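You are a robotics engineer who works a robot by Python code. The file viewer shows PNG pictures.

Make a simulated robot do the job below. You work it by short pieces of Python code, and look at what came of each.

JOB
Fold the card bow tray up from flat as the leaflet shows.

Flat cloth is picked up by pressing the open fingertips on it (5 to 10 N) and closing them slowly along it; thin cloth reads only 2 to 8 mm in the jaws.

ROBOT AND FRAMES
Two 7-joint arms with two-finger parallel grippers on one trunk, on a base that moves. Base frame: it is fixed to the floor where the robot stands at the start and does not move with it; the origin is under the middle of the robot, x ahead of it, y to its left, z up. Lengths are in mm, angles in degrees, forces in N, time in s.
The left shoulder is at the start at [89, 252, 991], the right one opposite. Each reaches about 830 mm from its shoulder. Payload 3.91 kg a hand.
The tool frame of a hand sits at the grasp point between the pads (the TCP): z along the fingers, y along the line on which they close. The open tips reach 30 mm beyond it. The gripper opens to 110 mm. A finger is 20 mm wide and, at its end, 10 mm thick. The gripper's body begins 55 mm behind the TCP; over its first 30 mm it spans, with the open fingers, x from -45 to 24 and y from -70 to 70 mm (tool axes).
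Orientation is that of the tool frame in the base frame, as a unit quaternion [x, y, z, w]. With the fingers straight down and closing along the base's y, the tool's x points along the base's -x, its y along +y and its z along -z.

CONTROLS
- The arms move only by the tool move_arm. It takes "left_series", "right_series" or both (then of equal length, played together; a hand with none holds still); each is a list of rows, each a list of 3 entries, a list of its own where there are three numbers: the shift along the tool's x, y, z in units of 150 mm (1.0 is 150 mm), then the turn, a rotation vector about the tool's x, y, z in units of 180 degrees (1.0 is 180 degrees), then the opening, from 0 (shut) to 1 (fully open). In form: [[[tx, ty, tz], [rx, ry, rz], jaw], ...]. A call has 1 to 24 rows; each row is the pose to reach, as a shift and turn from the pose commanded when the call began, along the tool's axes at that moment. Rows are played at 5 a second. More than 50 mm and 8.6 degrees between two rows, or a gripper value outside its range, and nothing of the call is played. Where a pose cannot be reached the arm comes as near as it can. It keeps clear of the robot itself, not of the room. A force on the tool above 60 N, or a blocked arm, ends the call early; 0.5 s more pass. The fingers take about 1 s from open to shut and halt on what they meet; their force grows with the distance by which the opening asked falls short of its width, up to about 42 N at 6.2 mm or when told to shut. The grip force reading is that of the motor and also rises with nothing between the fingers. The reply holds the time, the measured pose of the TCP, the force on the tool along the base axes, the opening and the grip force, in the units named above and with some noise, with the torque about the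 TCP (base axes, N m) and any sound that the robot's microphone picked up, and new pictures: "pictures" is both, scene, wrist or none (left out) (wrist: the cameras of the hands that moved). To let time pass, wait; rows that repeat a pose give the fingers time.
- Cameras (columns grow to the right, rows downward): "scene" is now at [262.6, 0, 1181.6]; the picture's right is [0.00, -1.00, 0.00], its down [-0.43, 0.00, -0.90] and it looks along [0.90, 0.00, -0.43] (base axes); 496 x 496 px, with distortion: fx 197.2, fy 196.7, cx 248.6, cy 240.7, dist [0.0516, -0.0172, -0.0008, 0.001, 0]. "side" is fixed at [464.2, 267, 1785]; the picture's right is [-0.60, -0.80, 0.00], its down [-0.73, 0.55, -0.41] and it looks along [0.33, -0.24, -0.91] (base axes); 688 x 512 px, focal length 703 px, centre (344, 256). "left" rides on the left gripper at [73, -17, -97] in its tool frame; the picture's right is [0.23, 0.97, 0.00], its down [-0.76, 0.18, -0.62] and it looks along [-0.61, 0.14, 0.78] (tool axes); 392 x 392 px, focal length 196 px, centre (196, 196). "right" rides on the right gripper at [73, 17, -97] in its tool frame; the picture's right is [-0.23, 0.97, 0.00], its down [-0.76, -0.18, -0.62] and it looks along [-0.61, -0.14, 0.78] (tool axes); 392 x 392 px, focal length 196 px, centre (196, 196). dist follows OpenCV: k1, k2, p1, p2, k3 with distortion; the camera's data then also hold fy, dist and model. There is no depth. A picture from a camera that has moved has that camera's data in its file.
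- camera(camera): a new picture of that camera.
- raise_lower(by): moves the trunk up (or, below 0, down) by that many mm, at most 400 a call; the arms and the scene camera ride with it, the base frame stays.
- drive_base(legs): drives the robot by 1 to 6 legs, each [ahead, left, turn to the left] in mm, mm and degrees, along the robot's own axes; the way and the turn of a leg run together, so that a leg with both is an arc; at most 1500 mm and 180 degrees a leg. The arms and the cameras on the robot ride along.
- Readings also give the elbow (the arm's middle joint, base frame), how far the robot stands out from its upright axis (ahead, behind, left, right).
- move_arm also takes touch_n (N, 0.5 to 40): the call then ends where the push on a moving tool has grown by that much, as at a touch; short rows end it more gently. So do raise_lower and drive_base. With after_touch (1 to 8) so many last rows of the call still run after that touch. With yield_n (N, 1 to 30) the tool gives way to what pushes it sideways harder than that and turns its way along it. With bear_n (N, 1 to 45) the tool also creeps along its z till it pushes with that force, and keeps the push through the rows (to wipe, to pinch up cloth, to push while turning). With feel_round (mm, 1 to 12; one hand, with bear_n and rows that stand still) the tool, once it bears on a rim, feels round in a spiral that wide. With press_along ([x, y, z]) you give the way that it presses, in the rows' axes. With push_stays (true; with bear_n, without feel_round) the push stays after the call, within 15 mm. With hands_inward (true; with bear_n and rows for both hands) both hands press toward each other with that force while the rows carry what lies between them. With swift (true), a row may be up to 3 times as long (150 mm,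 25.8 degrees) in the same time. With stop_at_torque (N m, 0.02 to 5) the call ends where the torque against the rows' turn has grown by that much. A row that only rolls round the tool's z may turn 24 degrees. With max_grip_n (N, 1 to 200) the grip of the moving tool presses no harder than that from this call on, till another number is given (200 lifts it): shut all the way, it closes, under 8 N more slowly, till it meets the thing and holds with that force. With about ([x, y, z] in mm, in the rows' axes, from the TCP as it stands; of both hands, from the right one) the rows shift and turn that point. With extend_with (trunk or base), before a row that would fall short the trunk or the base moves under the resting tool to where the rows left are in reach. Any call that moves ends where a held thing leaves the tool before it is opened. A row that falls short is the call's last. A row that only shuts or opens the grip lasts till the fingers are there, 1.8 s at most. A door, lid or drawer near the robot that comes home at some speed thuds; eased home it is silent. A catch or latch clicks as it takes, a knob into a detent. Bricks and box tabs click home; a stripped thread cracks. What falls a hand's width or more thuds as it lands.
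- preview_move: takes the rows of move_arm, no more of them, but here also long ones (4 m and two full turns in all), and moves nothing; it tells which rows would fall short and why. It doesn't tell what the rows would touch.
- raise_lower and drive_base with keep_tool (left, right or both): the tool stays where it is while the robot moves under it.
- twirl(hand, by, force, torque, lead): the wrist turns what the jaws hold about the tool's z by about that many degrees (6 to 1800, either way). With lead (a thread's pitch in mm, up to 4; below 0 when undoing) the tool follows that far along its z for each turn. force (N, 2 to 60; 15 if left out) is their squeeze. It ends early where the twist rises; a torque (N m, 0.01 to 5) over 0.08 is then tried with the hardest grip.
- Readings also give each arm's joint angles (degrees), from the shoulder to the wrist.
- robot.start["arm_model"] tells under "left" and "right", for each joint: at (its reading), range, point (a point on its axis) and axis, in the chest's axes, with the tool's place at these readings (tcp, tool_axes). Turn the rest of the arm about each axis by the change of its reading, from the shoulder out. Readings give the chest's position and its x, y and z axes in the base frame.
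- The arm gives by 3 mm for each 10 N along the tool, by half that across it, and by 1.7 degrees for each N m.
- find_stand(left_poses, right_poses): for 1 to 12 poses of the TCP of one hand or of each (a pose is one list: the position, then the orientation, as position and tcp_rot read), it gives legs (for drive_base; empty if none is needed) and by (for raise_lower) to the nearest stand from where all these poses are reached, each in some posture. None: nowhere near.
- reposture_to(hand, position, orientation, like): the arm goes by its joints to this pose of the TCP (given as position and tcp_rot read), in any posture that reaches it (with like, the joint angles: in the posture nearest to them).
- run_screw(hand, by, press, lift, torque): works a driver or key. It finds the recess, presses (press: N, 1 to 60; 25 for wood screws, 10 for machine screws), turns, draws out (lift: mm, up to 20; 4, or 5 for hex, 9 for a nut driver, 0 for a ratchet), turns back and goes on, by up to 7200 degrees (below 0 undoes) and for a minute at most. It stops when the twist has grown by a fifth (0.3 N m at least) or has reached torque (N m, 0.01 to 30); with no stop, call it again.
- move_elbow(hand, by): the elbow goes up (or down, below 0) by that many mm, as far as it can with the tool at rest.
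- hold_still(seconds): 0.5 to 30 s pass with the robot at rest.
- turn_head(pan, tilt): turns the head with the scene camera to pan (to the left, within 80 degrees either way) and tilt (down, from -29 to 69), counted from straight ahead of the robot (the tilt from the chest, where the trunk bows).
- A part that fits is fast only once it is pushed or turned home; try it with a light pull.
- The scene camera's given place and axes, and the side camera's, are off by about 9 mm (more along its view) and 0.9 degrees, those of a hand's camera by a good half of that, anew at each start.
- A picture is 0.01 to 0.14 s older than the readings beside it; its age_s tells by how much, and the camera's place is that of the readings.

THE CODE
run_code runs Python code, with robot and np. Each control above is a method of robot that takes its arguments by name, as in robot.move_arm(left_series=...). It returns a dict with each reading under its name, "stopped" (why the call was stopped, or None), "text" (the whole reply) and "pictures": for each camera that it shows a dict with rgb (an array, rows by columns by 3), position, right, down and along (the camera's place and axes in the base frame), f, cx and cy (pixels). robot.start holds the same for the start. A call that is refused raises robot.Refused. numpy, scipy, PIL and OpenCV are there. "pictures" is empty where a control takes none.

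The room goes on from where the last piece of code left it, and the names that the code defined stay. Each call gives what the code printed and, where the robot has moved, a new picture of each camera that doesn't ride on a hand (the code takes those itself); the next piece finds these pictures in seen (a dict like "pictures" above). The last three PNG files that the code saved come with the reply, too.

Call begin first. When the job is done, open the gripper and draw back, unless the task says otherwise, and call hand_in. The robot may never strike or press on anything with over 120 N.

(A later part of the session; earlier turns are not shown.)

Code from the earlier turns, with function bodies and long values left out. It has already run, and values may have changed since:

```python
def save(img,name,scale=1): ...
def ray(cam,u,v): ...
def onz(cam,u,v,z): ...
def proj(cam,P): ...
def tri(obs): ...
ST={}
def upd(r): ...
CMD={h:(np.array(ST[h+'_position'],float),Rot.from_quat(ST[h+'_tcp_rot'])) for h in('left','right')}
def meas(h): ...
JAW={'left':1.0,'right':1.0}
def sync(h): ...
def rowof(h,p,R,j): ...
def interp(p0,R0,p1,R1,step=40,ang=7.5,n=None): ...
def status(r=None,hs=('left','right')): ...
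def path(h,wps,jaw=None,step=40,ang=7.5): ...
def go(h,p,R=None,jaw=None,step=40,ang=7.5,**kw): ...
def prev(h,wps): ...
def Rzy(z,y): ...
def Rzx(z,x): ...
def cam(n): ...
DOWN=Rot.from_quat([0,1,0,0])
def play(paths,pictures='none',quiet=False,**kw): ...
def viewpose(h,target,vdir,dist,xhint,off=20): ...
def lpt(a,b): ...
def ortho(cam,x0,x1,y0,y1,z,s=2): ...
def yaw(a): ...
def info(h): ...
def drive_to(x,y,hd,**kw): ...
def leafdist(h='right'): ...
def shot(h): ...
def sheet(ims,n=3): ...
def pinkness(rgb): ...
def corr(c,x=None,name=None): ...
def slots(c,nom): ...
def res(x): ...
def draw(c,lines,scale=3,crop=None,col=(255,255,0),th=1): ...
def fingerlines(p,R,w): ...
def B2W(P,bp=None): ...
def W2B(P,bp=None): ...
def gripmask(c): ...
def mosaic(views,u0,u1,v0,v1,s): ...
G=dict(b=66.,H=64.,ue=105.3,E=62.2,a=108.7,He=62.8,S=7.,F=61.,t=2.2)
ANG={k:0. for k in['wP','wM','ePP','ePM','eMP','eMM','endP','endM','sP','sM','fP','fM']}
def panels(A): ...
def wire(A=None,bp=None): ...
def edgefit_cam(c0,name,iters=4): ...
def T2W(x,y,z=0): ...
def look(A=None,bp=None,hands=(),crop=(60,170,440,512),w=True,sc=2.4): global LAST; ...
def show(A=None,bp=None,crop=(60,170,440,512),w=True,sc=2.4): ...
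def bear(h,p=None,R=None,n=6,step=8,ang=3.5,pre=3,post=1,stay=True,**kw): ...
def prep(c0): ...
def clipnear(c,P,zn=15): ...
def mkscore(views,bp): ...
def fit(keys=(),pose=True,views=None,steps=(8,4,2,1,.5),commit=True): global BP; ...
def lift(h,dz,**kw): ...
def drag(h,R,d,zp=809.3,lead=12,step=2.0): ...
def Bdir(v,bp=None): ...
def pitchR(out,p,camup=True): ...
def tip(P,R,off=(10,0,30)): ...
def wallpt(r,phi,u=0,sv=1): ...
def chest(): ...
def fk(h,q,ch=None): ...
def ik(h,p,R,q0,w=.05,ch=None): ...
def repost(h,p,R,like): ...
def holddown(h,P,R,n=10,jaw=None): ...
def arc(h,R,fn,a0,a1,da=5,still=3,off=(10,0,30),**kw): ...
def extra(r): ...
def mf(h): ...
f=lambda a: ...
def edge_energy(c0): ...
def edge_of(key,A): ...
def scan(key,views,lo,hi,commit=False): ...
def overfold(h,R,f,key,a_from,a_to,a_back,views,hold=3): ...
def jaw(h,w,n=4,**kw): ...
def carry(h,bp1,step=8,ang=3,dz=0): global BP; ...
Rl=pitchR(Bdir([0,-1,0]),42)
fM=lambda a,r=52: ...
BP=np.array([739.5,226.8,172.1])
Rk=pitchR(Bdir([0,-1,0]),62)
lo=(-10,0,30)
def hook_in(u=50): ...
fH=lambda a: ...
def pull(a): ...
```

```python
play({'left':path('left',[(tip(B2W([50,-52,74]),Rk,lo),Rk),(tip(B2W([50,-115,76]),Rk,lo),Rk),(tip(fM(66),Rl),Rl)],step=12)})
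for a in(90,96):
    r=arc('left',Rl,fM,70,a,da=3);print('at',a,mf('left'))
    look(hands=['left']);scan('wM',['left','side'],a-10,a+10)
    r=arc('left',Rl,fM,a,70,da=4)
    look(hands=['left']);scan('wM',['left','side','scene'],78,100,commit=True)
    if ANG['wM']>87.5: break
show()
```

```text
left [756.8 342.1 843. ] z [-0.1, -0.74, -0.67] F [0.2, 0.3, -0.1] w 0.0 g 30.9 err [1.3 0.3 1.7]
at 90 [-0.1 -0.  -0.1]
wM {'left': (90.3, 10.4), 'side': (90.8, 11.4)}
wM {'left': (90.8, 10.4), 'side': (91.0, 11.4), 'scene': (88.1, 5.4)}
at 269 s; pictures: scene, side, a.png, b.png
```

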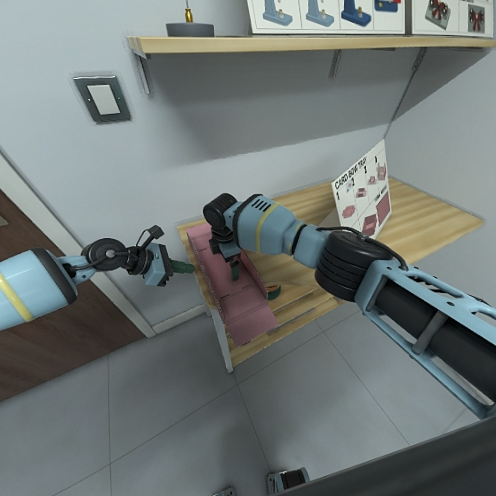

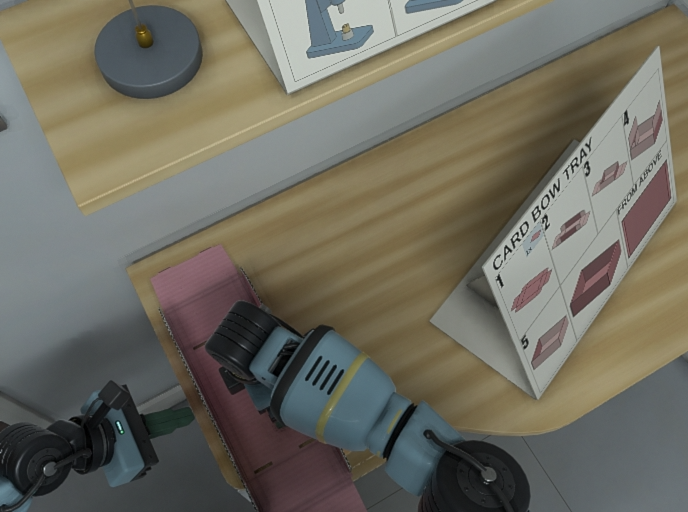

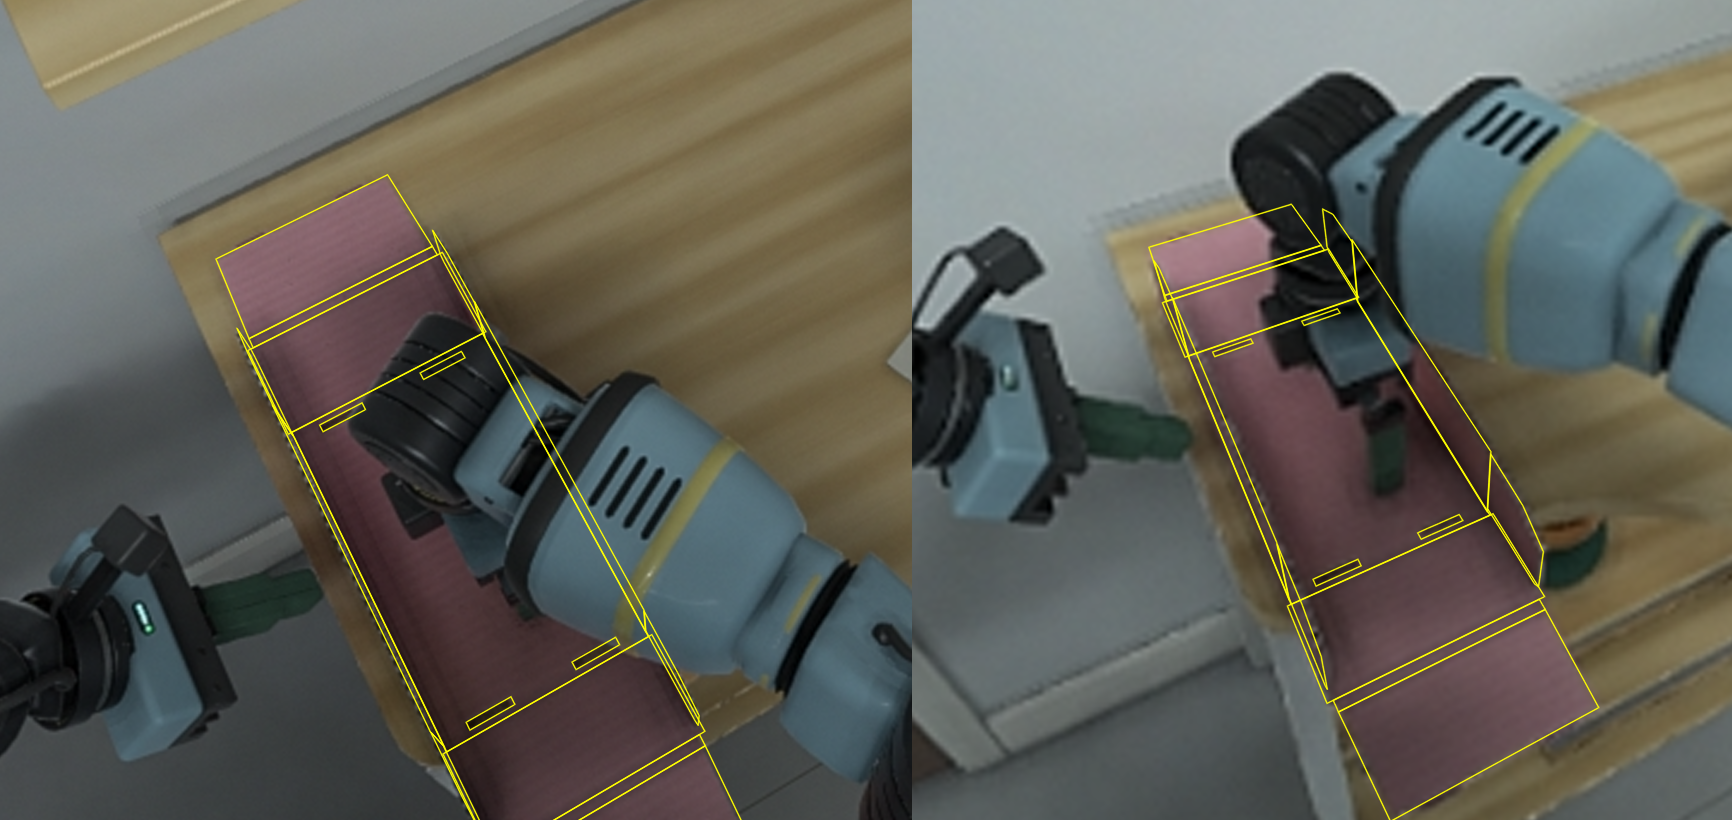

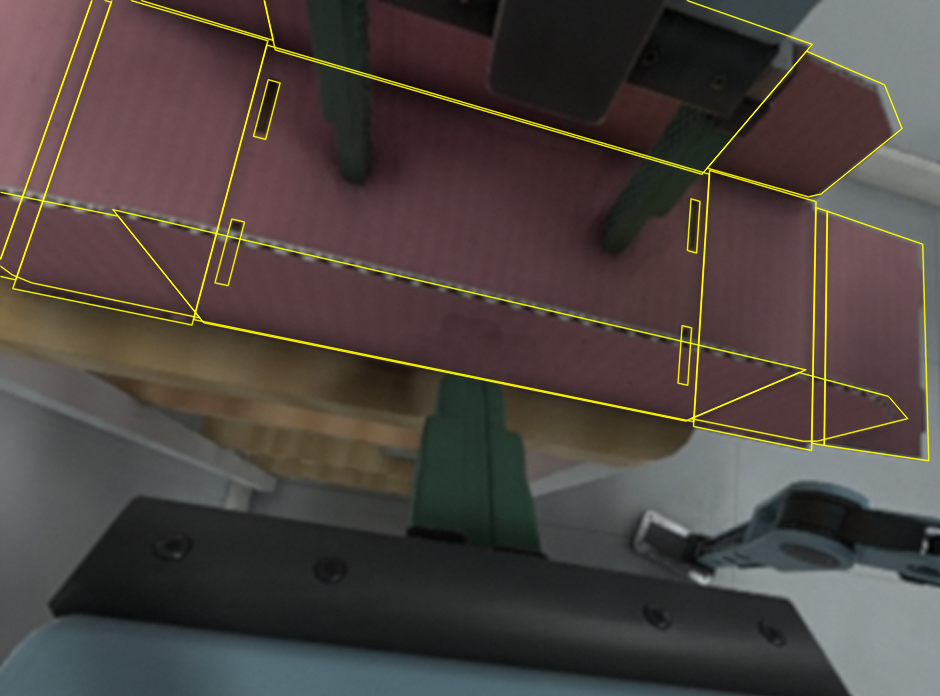

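```python
ANG['wM']=90.7
go('left',CMD['left'][0]+Bdir([0,-40,70]),quiet=True)
lift('right',20,step=8,quiet=True);lift('right',95,quiet=True)
go('right',[570,130,940],quiet=True);print(leafdist())
go('left',[700,420,940],yaw(BP[2]-180)*DOWN,jaw=.3);info('left')
drive_to(245,490,-22);print(leafdist())
Rp=yaw(BP[2]-180)*DOWN
go('left',B2W([0,-65.5,115]),Rp);info('left')
look(hands=['left']);fit();scan('wM',['left','side','scene'],80,100);scan('wP',['left','side','scene'],80,100);show()
```

```text
190
left [701.6 418.5 942. ] z [0.0, 0.0, -1.0] F [1.3, 0.1, 0.2] w 32.8 g 0.0 err [ 1.6 -1.5  2. ]
left q [123.0, 34.0, -99.3, 100.7, -86.2, 83.6, -99.7] elbow [662.3, 723.6, 1166.4]
None [248.8, 492.4, -22.2] []
159
left [747.1 290.1 899.2] z [0.0, 0.0, -1.0] F [0.1, 0.3, 0.6] w 32.8 g 0.0 err [-1.4 -1.6  1.9]
left q [116.6, 8.9, -98.6, 77.4, -88.3, 81.8, -97.2] elbow [721.4, 594.3, 1133.4]
fit [739.  227.8 172.3] {'wP': 90, 'wM': 91} 55077
wM {'left': (91.5, 8.9), 'side': (91.0, 5.7), 'scene': (86.3, 5.4)}
wP {'left': (89.3, 8.4), 'side': (88.8, 7.2), 'scene': (87.5, 5.4)}
at 280 s; pictures: scene, side, a.png, b.png
```

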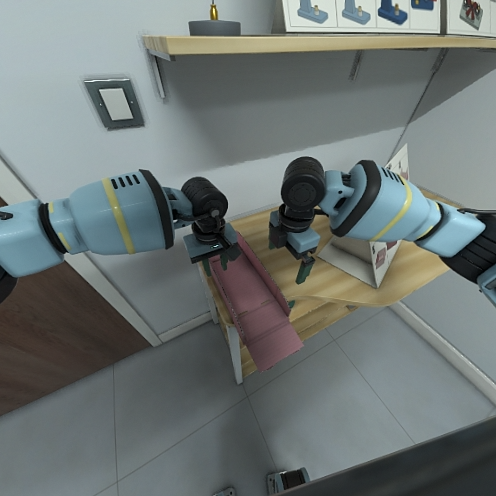

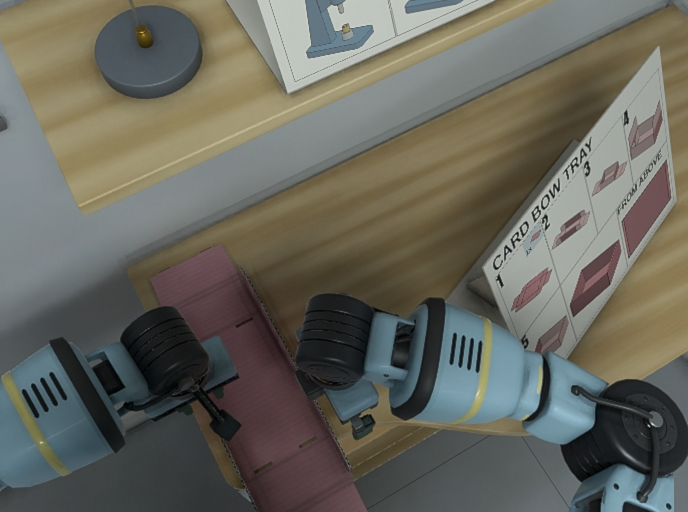

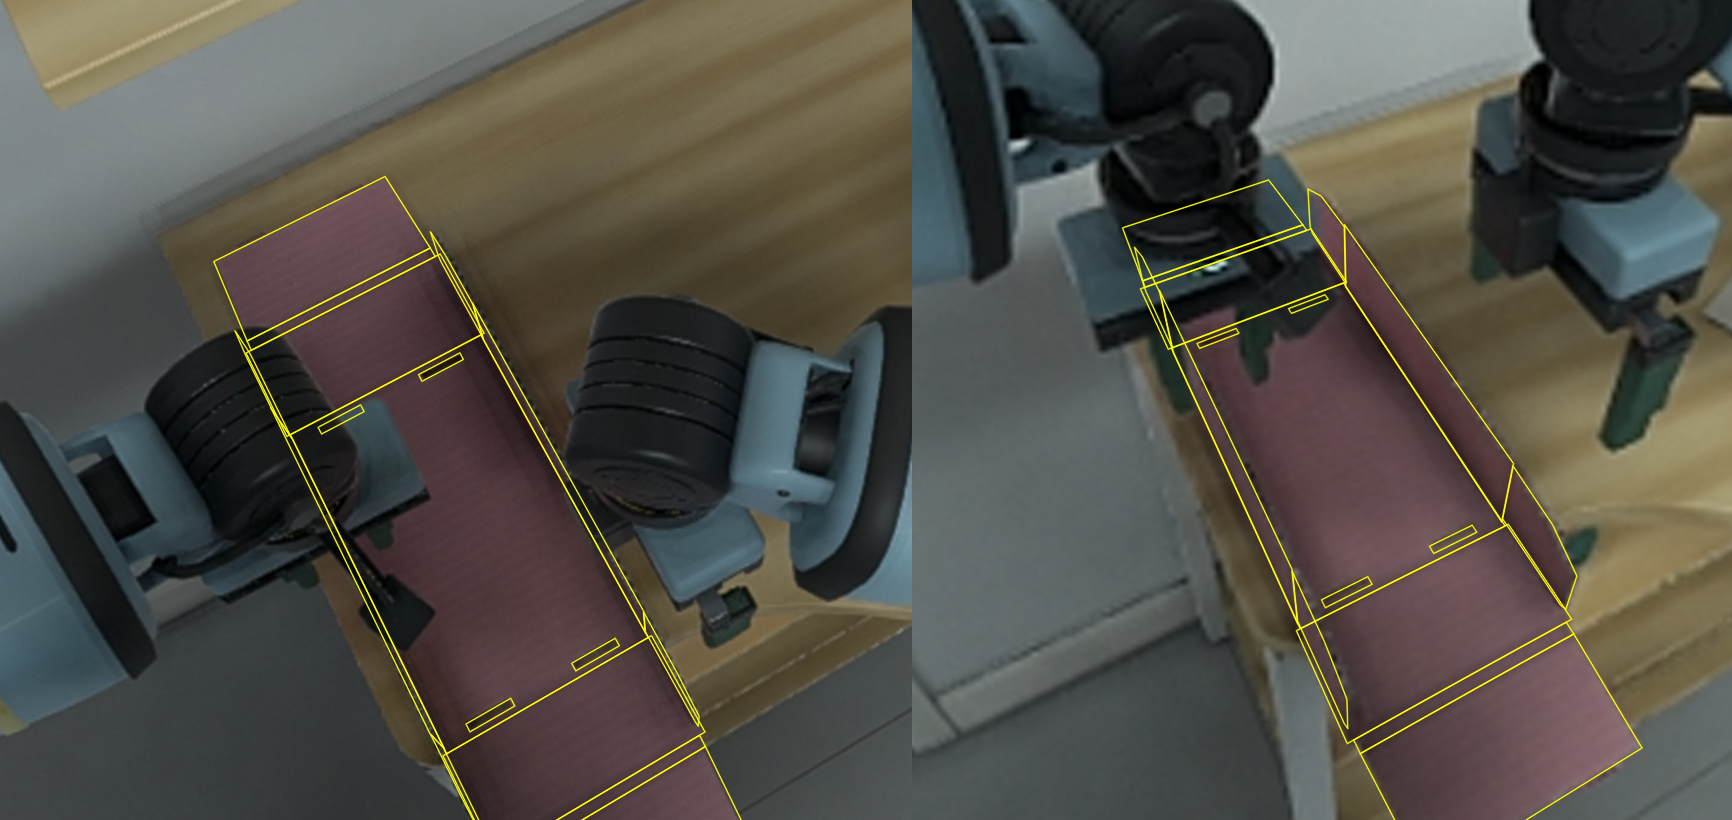

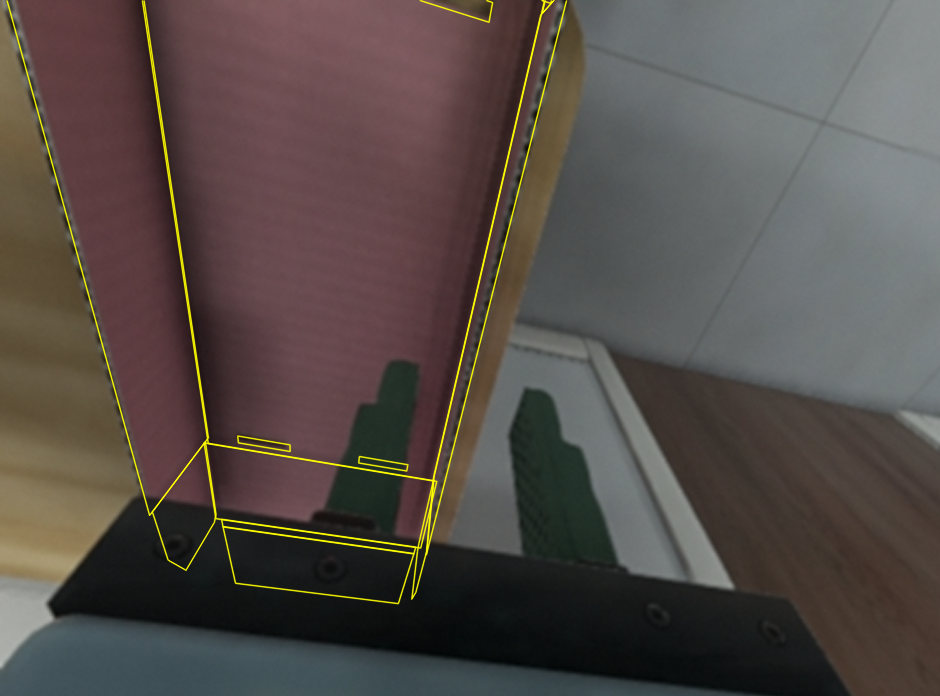

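```python
go('right',[500,110,930]);print(leafdist())
BP=np.array([739.3,227.2,172.1])
go('left',B2W([0,-66,55]),Rp,step=10)
jaw('left',8,quiet=True);jaw('left',2.8)
t=T2W(124,-92)
carry('left',[t[0],t[1],262.1]);info('left')
jaw('left',30,quiet=True)
lift('left',60,step=12)
look(hands=['left']);fit();scan('wM',['left','side','scene'],80,100);scan('wP',['left','side','scene'],80,100);show()
```

```text
right [499.9 107.7 929.6] z [0.0, 0.0, -1.0] F [-0.1, 0.7, 0.2] w 109.9 g 0.0 err [-0.1 -2.3 -0.4]
185
left [746.  292.1 838. ] z [0.0, 0.01, -1.0] F [-0.8, 0.0, -1.0] w 32.8 g 0.1 err [-2.4 -0.5  0.7]
left [746.  292.1 838.1] z [0.0, 0.0, -1.0] F [0.5, -0.1, 1.0] w 2.8 g 4.4 err [-2.4 -0.5  0.8]
left [674.8 231.3 838.2] z [0.01, 0.0, -1.0] F [-0.1, 0.8, -0.2] w 2.8 g 3.7 err [-0.  -1.1  0.9]
left q [110.7, -3.0, -101.5, 72.5, -92.9, 77.7, 0.9] elbow [689.2, 530.0, 1097.4]
left [673.7 231.3 898.1] z [0.01, -0.0, -1.0] F [0.4, -0.2, 0.1] w 29.8 g 0.1 err [-1.1 -1.1  0.8]
fit [740.7 223.8 261.1] {'wP': 90, 'wM': 91} 44756
wM {'left': (90.0, 10.5), 'side': (89.8, 7.3), 'scene': (90.5, 5.1)}
wP {'left': (88.2, 8.6), 'side': (88.7, 9.0), 'scene': (85.8, 7.2)}
at 296 s; pictures: scene, side, a.png, b.png
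```

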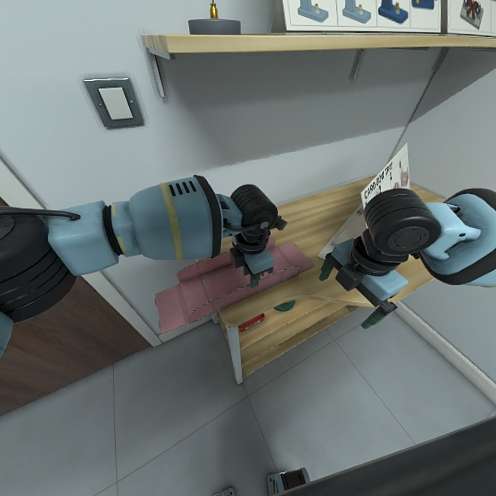

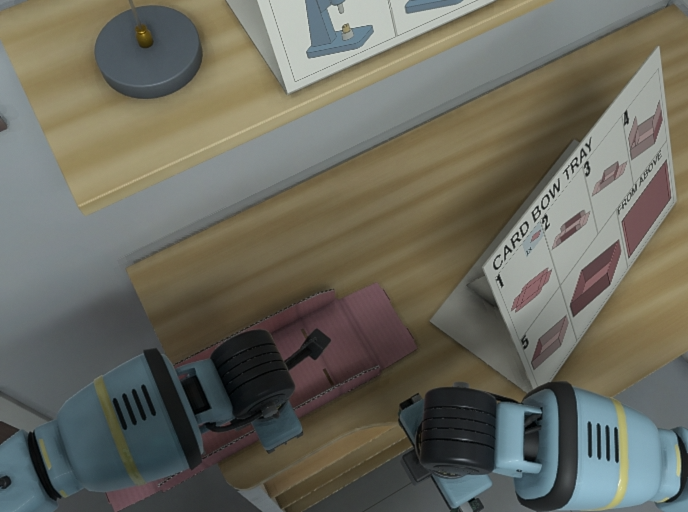

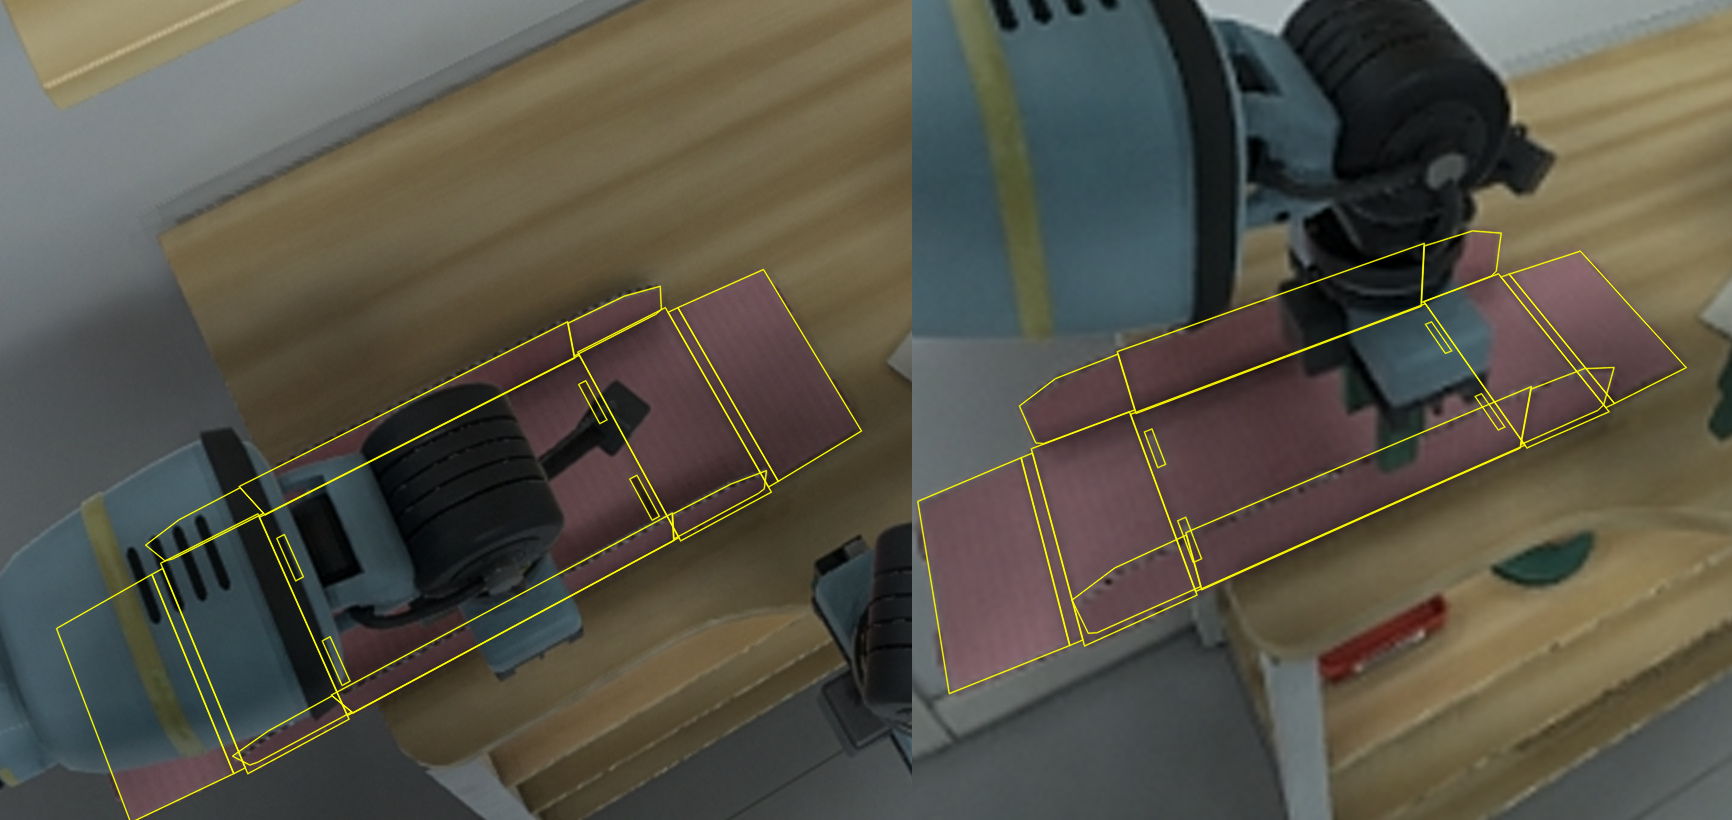

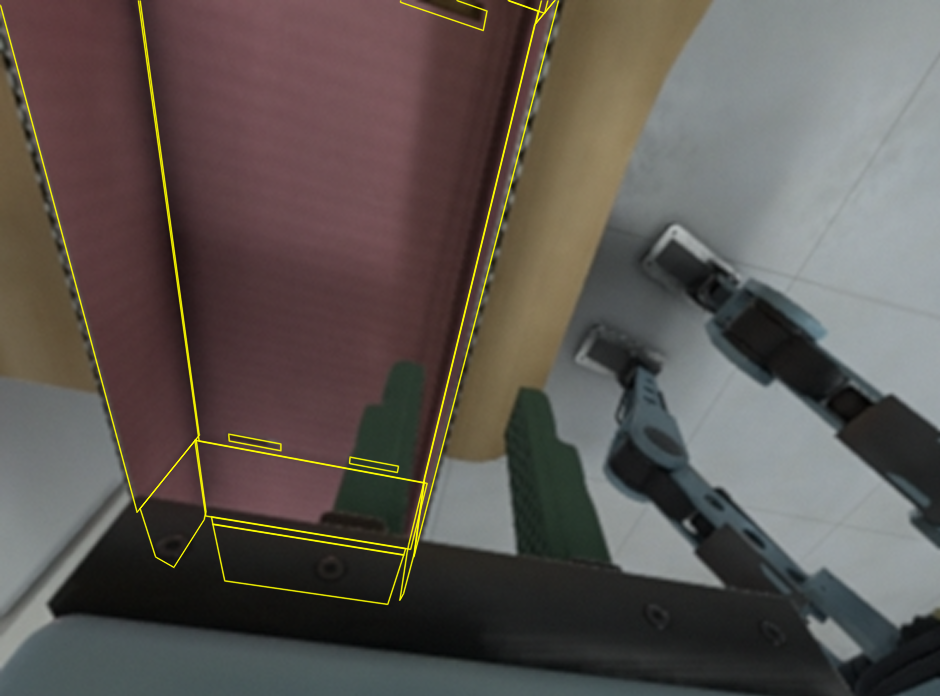

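```python
ANG['wP']=88.5;ANG['wM']=90
SU=-1
def earpose(sv,phi,r=47,h=14,dn=0):
    ph=np.radians(phi);e=np.array([SU*np.cos(ph),-sv*np.sin(ph),0]);n=np.array([-SU*np.sin(ph),-sv*np.cos(ph),0])
    P=B2W(np.array([SU*G['ue'],sv*66,h+30])+r*e+dn*n)
    return P,Rzx([0,0,-1],Bdir(-e))
def holdpose(u=60):
    return B2W([-SU*u,0,30]),Rzx([0,0,-1],Bdir([-SU,0,0]))
P,R=earpose(1,0)
go('left',P+[0,0,75],R,jaw=.2);info('left')
Ph,Rh=holdpose()
go('right',Ph+[0,0,95],Rh,jaw=.55);info('right');print(leafdist())
holddown('right',Ph,Rh,12);print(leafdist())
go('left',P,R,step=10)
prev('left',[earpose(1,a) for a in(30,60,90,115,140)])
look(hands=['left','right']);fit();show()
```

```text
left [829.5 363.4 904.4] z [0.0, -0.0, -1.0] F [-0.1, 0.6, 0.5] w 21.9 g 0.0 err [ 0.1 -0.7  3.1]
left q [116.4, 20.0, -96.8, 75.6, -88.8, 83.0, -21.2] elbow [734.3, 657.2, 1129.5]
right [730.6 166.2 905.7] z [-0.0, 0.0, -1.0] F [-0.5, -0.6, -0.4] w 60.4 g 0.1 err [-0.8  1.6 -1.6]
right q [101.1, 22.4, -73.1, 80.9, 74.4, -98.2, -48.2] elbow [457.8, 19.7, 1059.2]
143
right [731.  164.7 813.2] z [-0.0, 0.0, -1.0] F [-0.8, -0.2, 11.9] w 60.0 g 0.0 err [-0.4  0.1  7.6]
[0.04, 0.1, 0.01]
145
left [828.8 362.9 830.7] z [0.0, -0.0, -1.0] F [0.0, 1.0, -0.4] w 21.9 g 0.0 err [-0.6 -1.2  4.4]
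every row is in reach
fit [741.2 224.3 261.6] {'wP': 88, 'wM': 90} 89111
at 306 s; pictures: scene, side, a.png, b.png
```

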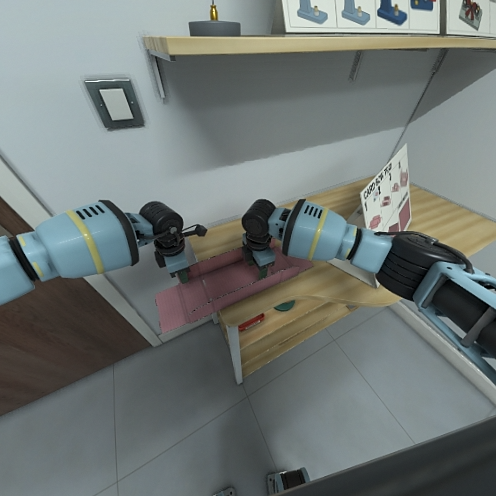

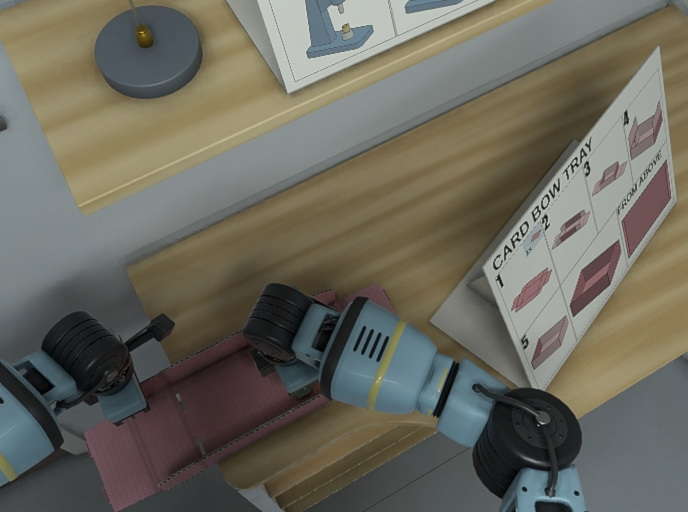

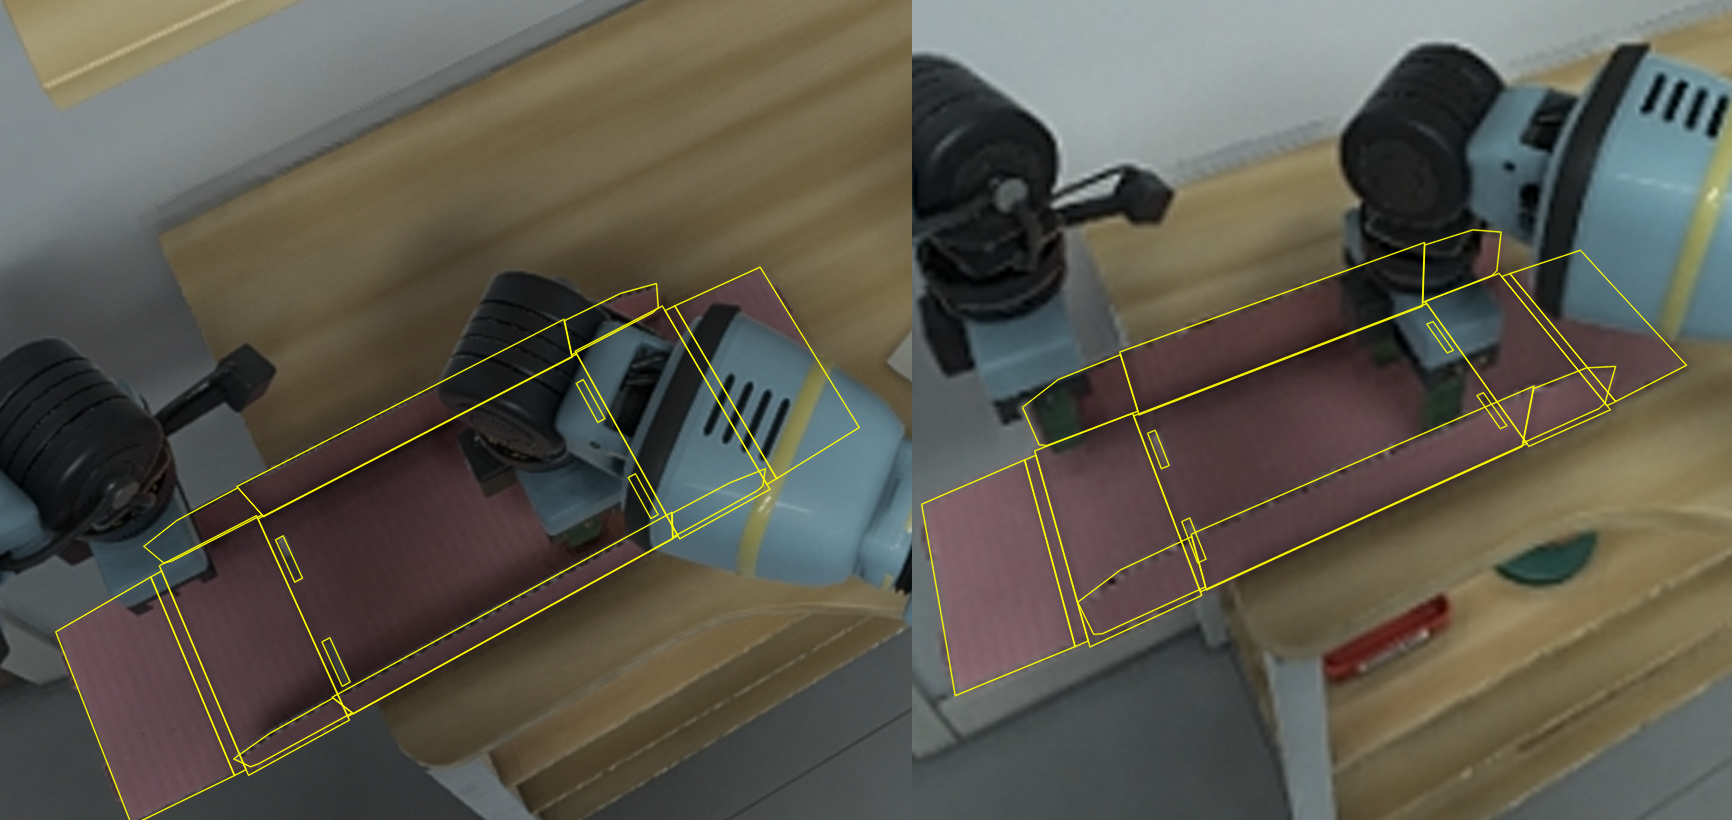

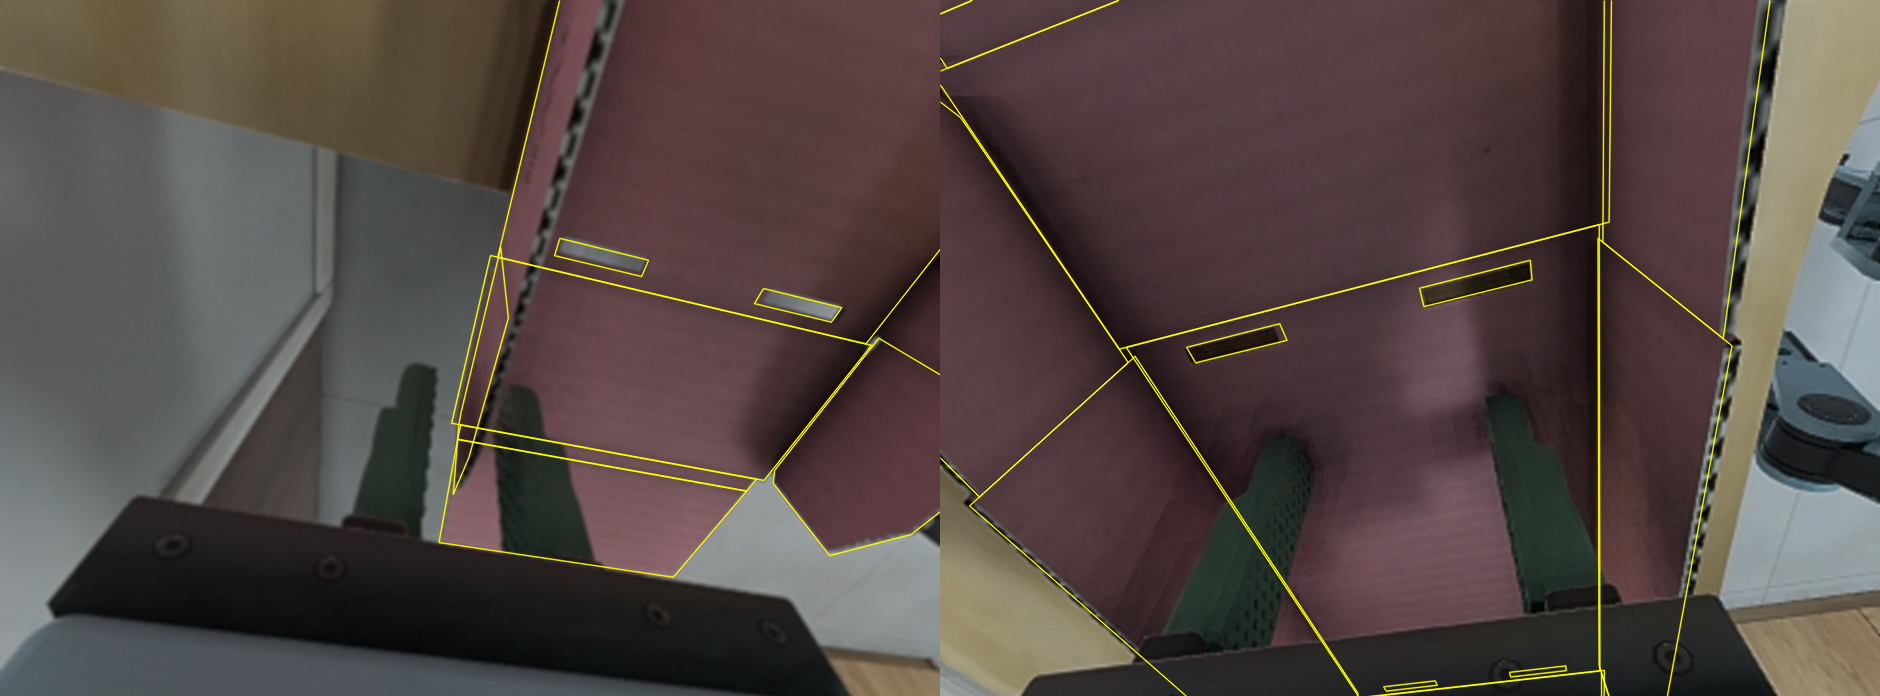

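```python
def earswing(sv,a0,a1,da=5,still=3,**kw):
    n=max(1,int(np.ceil(abs(a1-a0)/da)))
    pa=[(*earpose(sv,a,**kw),JAW['left']) for a in np.linspace(a0,a1,n+1)[1:]]
    r=play({'left':pa+[pa[-1]]*still},quiet=True)
    print(a1,'F',mf('left'),'T',ST['left_wrist_torque'],'err',meas('left')[0]-CMD['left'][0],r['stopped']);return r
jaw('left',4.5,quiet=True)
earswing(1,0,45);earswing(1,45,90)
r=earswing(1,90,132)
ANG['eMP']=130
look(hands=['left']);scan('eMP',['left','side','scene'],115,145);show()
```

```text
45 F [-0.6  0.9 -0.4] T [0.05, -0.01, 0.03] err [-0.9  0.4  1.4] None
90 F [-0.4  0.2 -0.1] T [0.03, 0.05, -0.01] err [-2.1 -0.1  3. ] None
132 F [ 0.4 -1.   0.5] T [0.06, 0.03, 0.0] err [-2.3  0.5  1.5] None
eMP {'left': (132.2, 5.9), 'side': (126.3, 5.1), 'scene': (132.0, 6.5)}
at 316 s; pictures: scene, side, a.png, b.png
```

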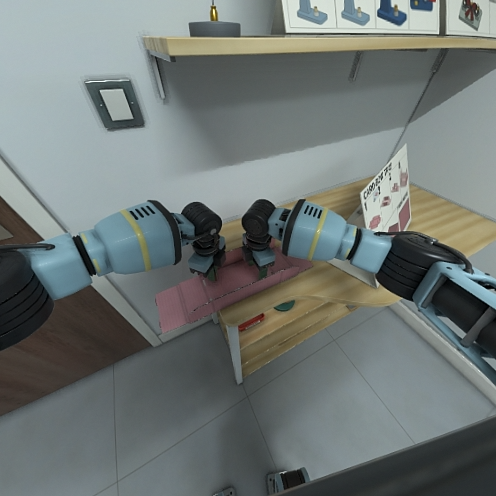

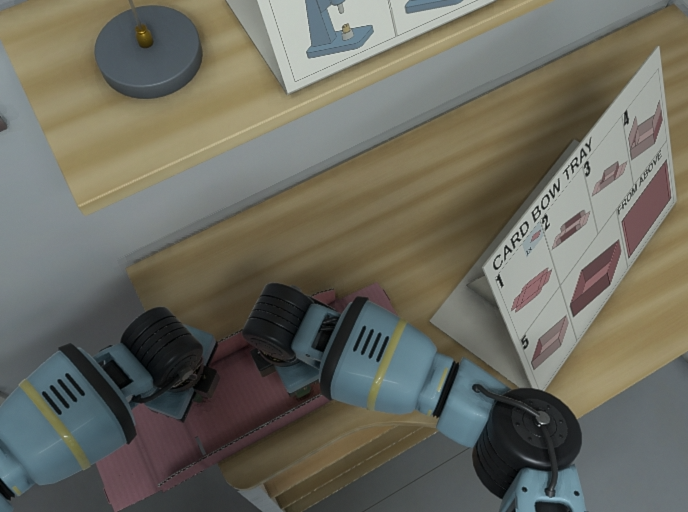

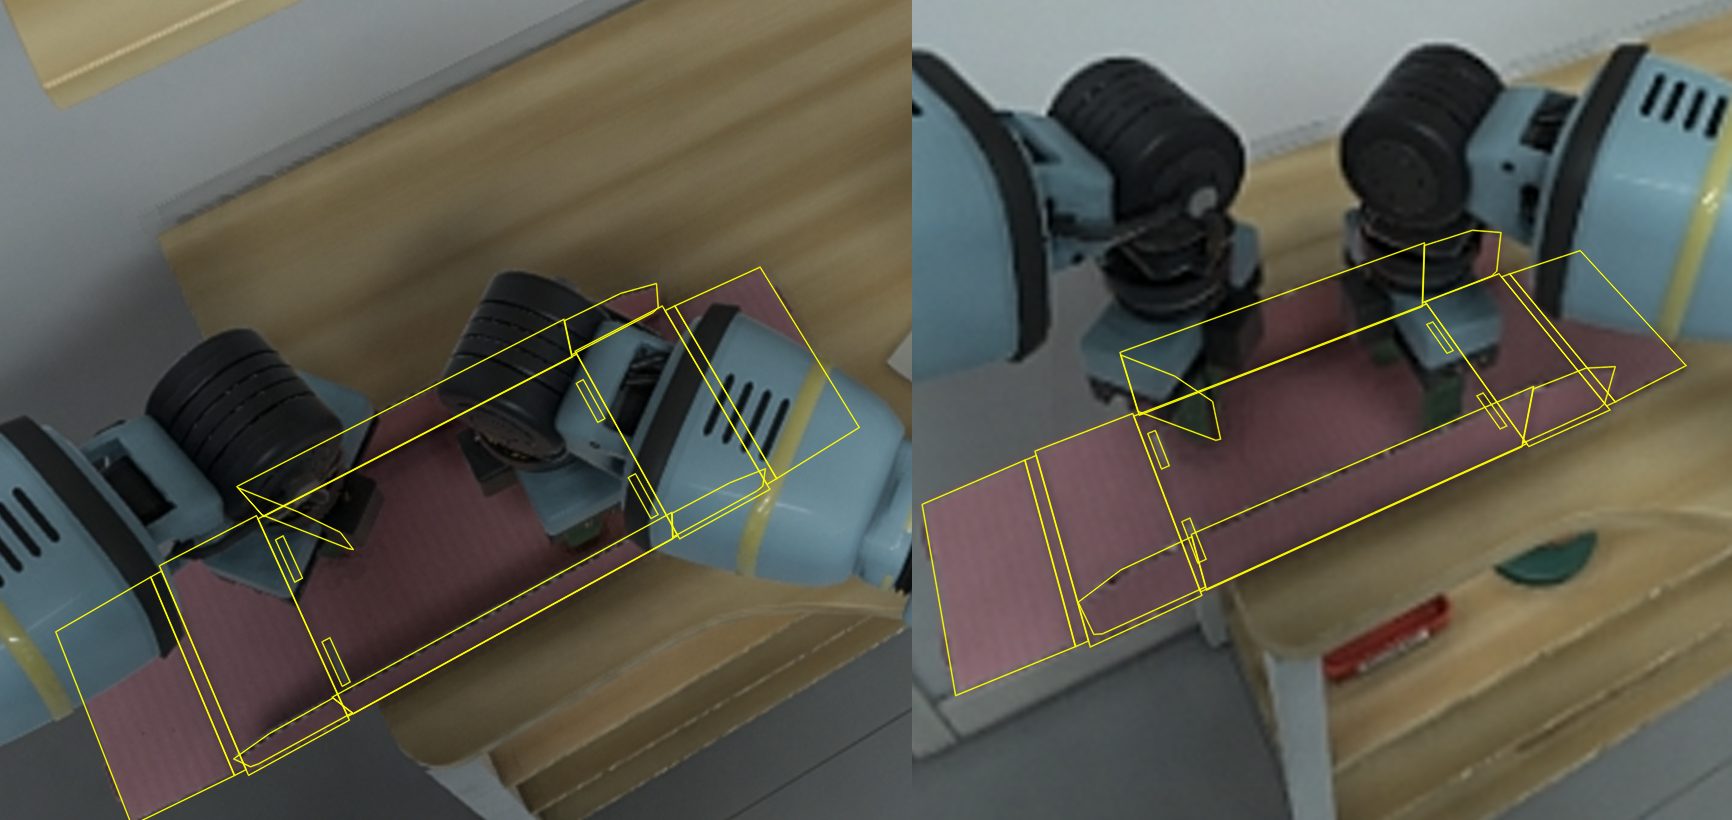

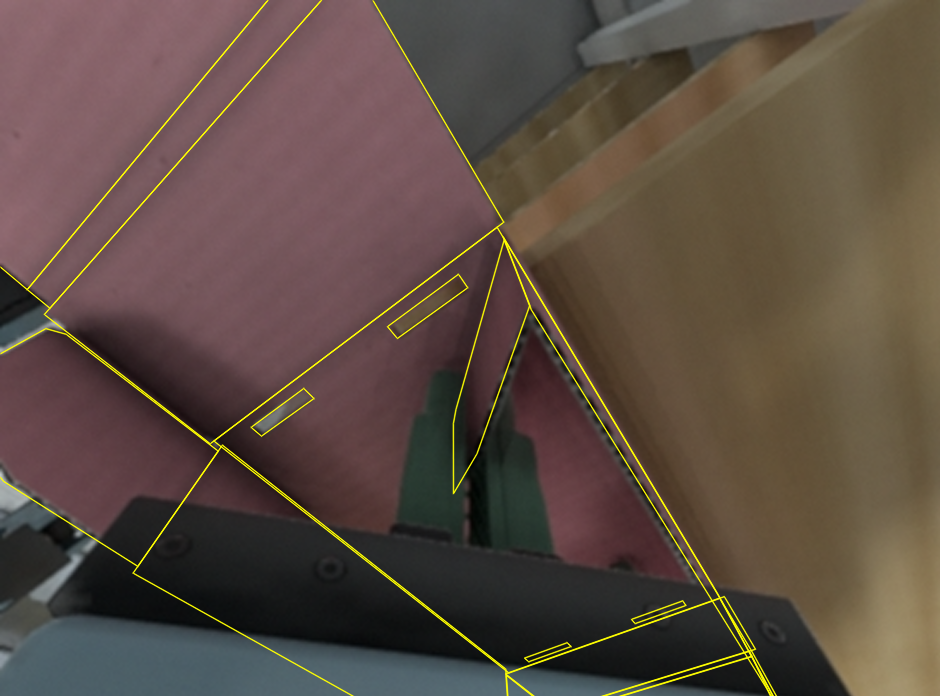

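```python
earswing(1,132,100)
jaw('left',18,quiet=True)
earswing(1,100,93,still=4)
ANG['eMP']=93
look(hands=['left']);scan('eMP',['left','side','scene'],75,115,commit=True);scan('wP',['left','side'],80,100);show()
```

```text
100 F [-0.5  0.1  0.1] T [0.0, 0.0, -0.01] err [-2.  -0.5  1.8] None
93 F [-0.1  0.2  0.1] T [-0.03, 0.01, 0.01] err [-0.7  0.1  1.5] None
eMP {'left': (87.5, 8.0), 'side': (104.4, 5.4), 'scene': (76.2, 5.5)}
wP {'left': (89.7, 5.4), 'side': (87.8, 4.6)}
at 320 s; pictures: scene, side, a.png, b.png
```

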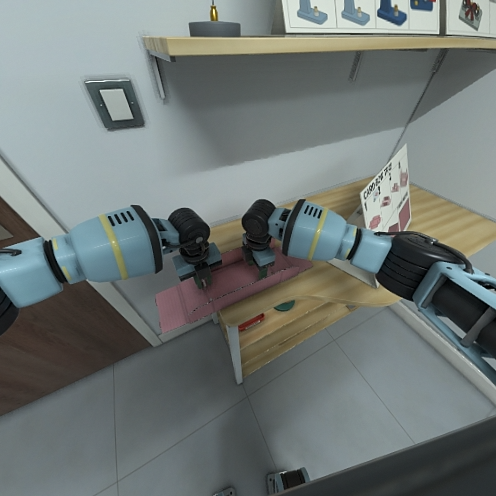

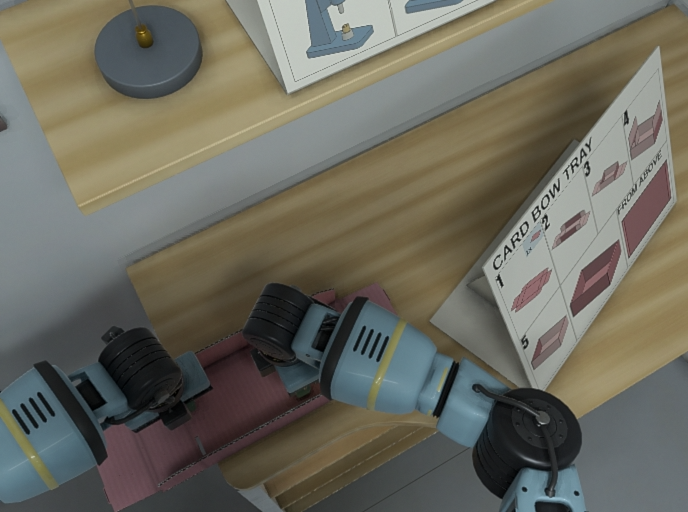

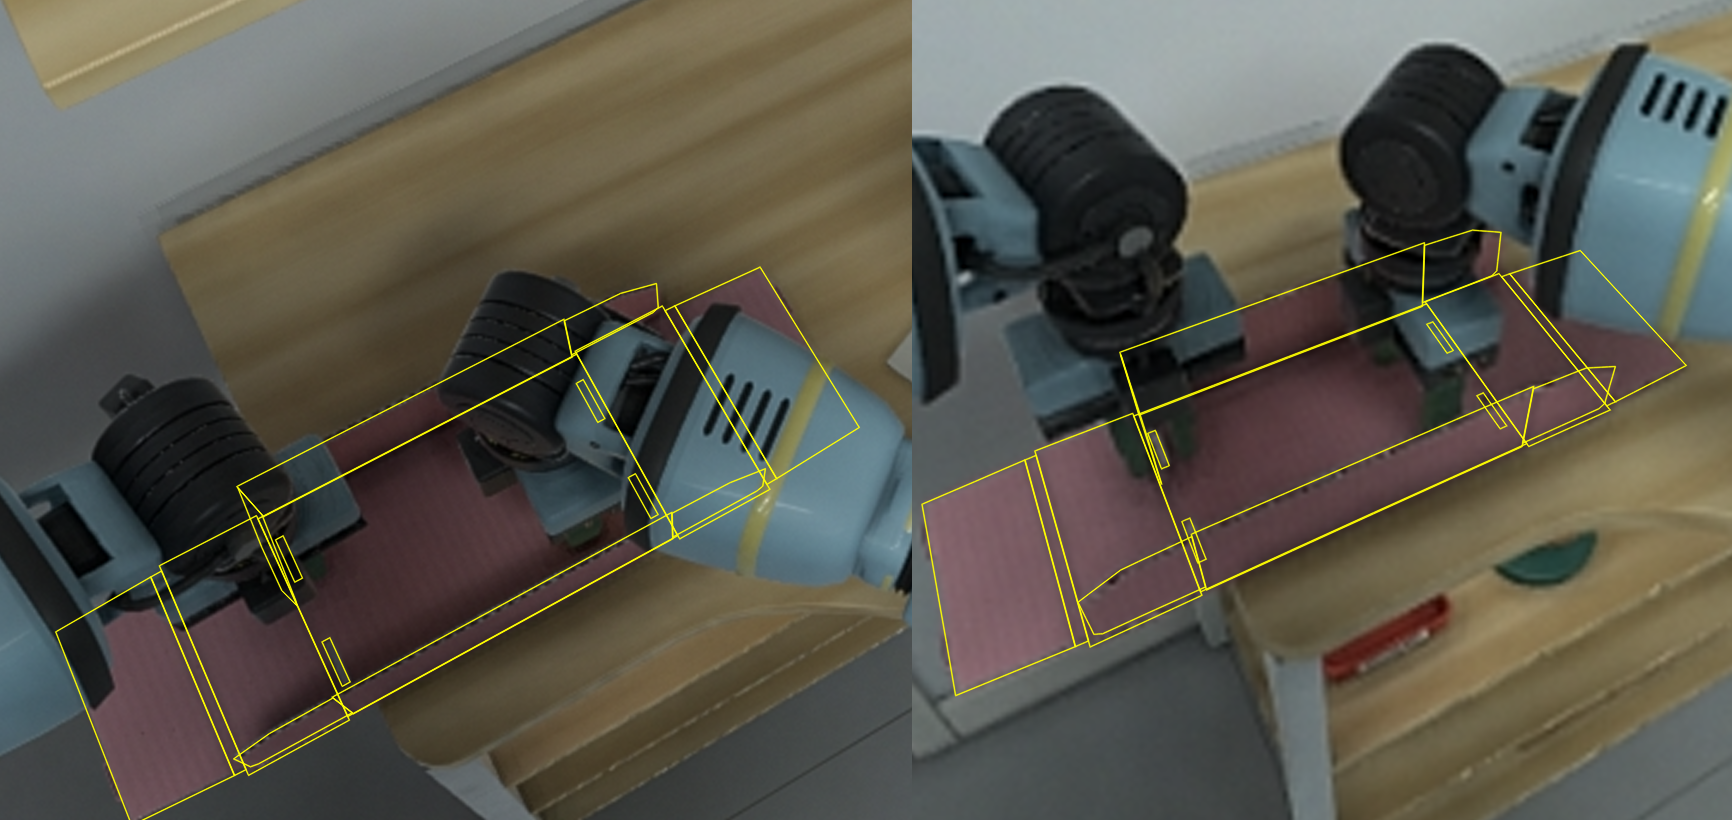

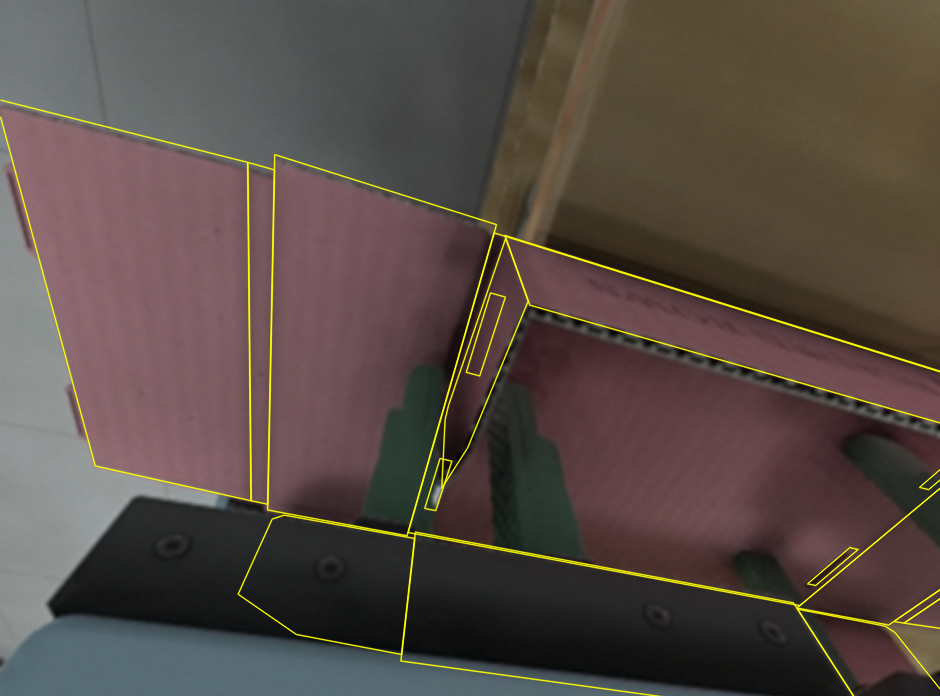

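```python
def earset(sv,a_from,a_to,key,r=49):
    jaw('left',4.2,quiet=True)
    earswing(sv,a_from,a_to,r=r,still=4)
    look(hands=['left']);ANG[key]=a_to;scan(key,['left'],a_to-15,a_to+12)
    earswing(sv,a_to,104,r=r,still=1)
    jaw('left',20,quiet=True)
    earswing(sv,104,95,r=r,still=4)
    look(hands=['left']);ANG[key]=95;scan(key,['left'],78,112,commit=True);scan('w'+key[2],['left','side'],80,100);show()
earswing(1,93,90,still=0)
earset(1,90,141,'eMP')
```

```text
90 F [-0.1  0.2  0.1] T [0.01, -0.02, 0.02] err [-0.6 -0.4  1.7] None
141 F [-1.4 -0.4 -0.3] T [0.07, 0.01, 0.01] err [-0.5 -2.1  1.6] None
eMP {'left': (140.7, 6.1)}
104 F [-1.4 -0.4 -0.3] T [0.0, -0.01, -0.03] err [-0.5 -1.5 -1.1] None
95 F [ 0.1 -0.1  0.2] T [-0.01, -0.01, -0.03] err [-0.8 -1.3  1.1] None
eMP {'left': (99.2, 6.5)}
wP {'left': (88.5, 5.6), 'side': (87.5, 4.5)}
at 330 s; pictures: scene, side, a.png, b.png
```

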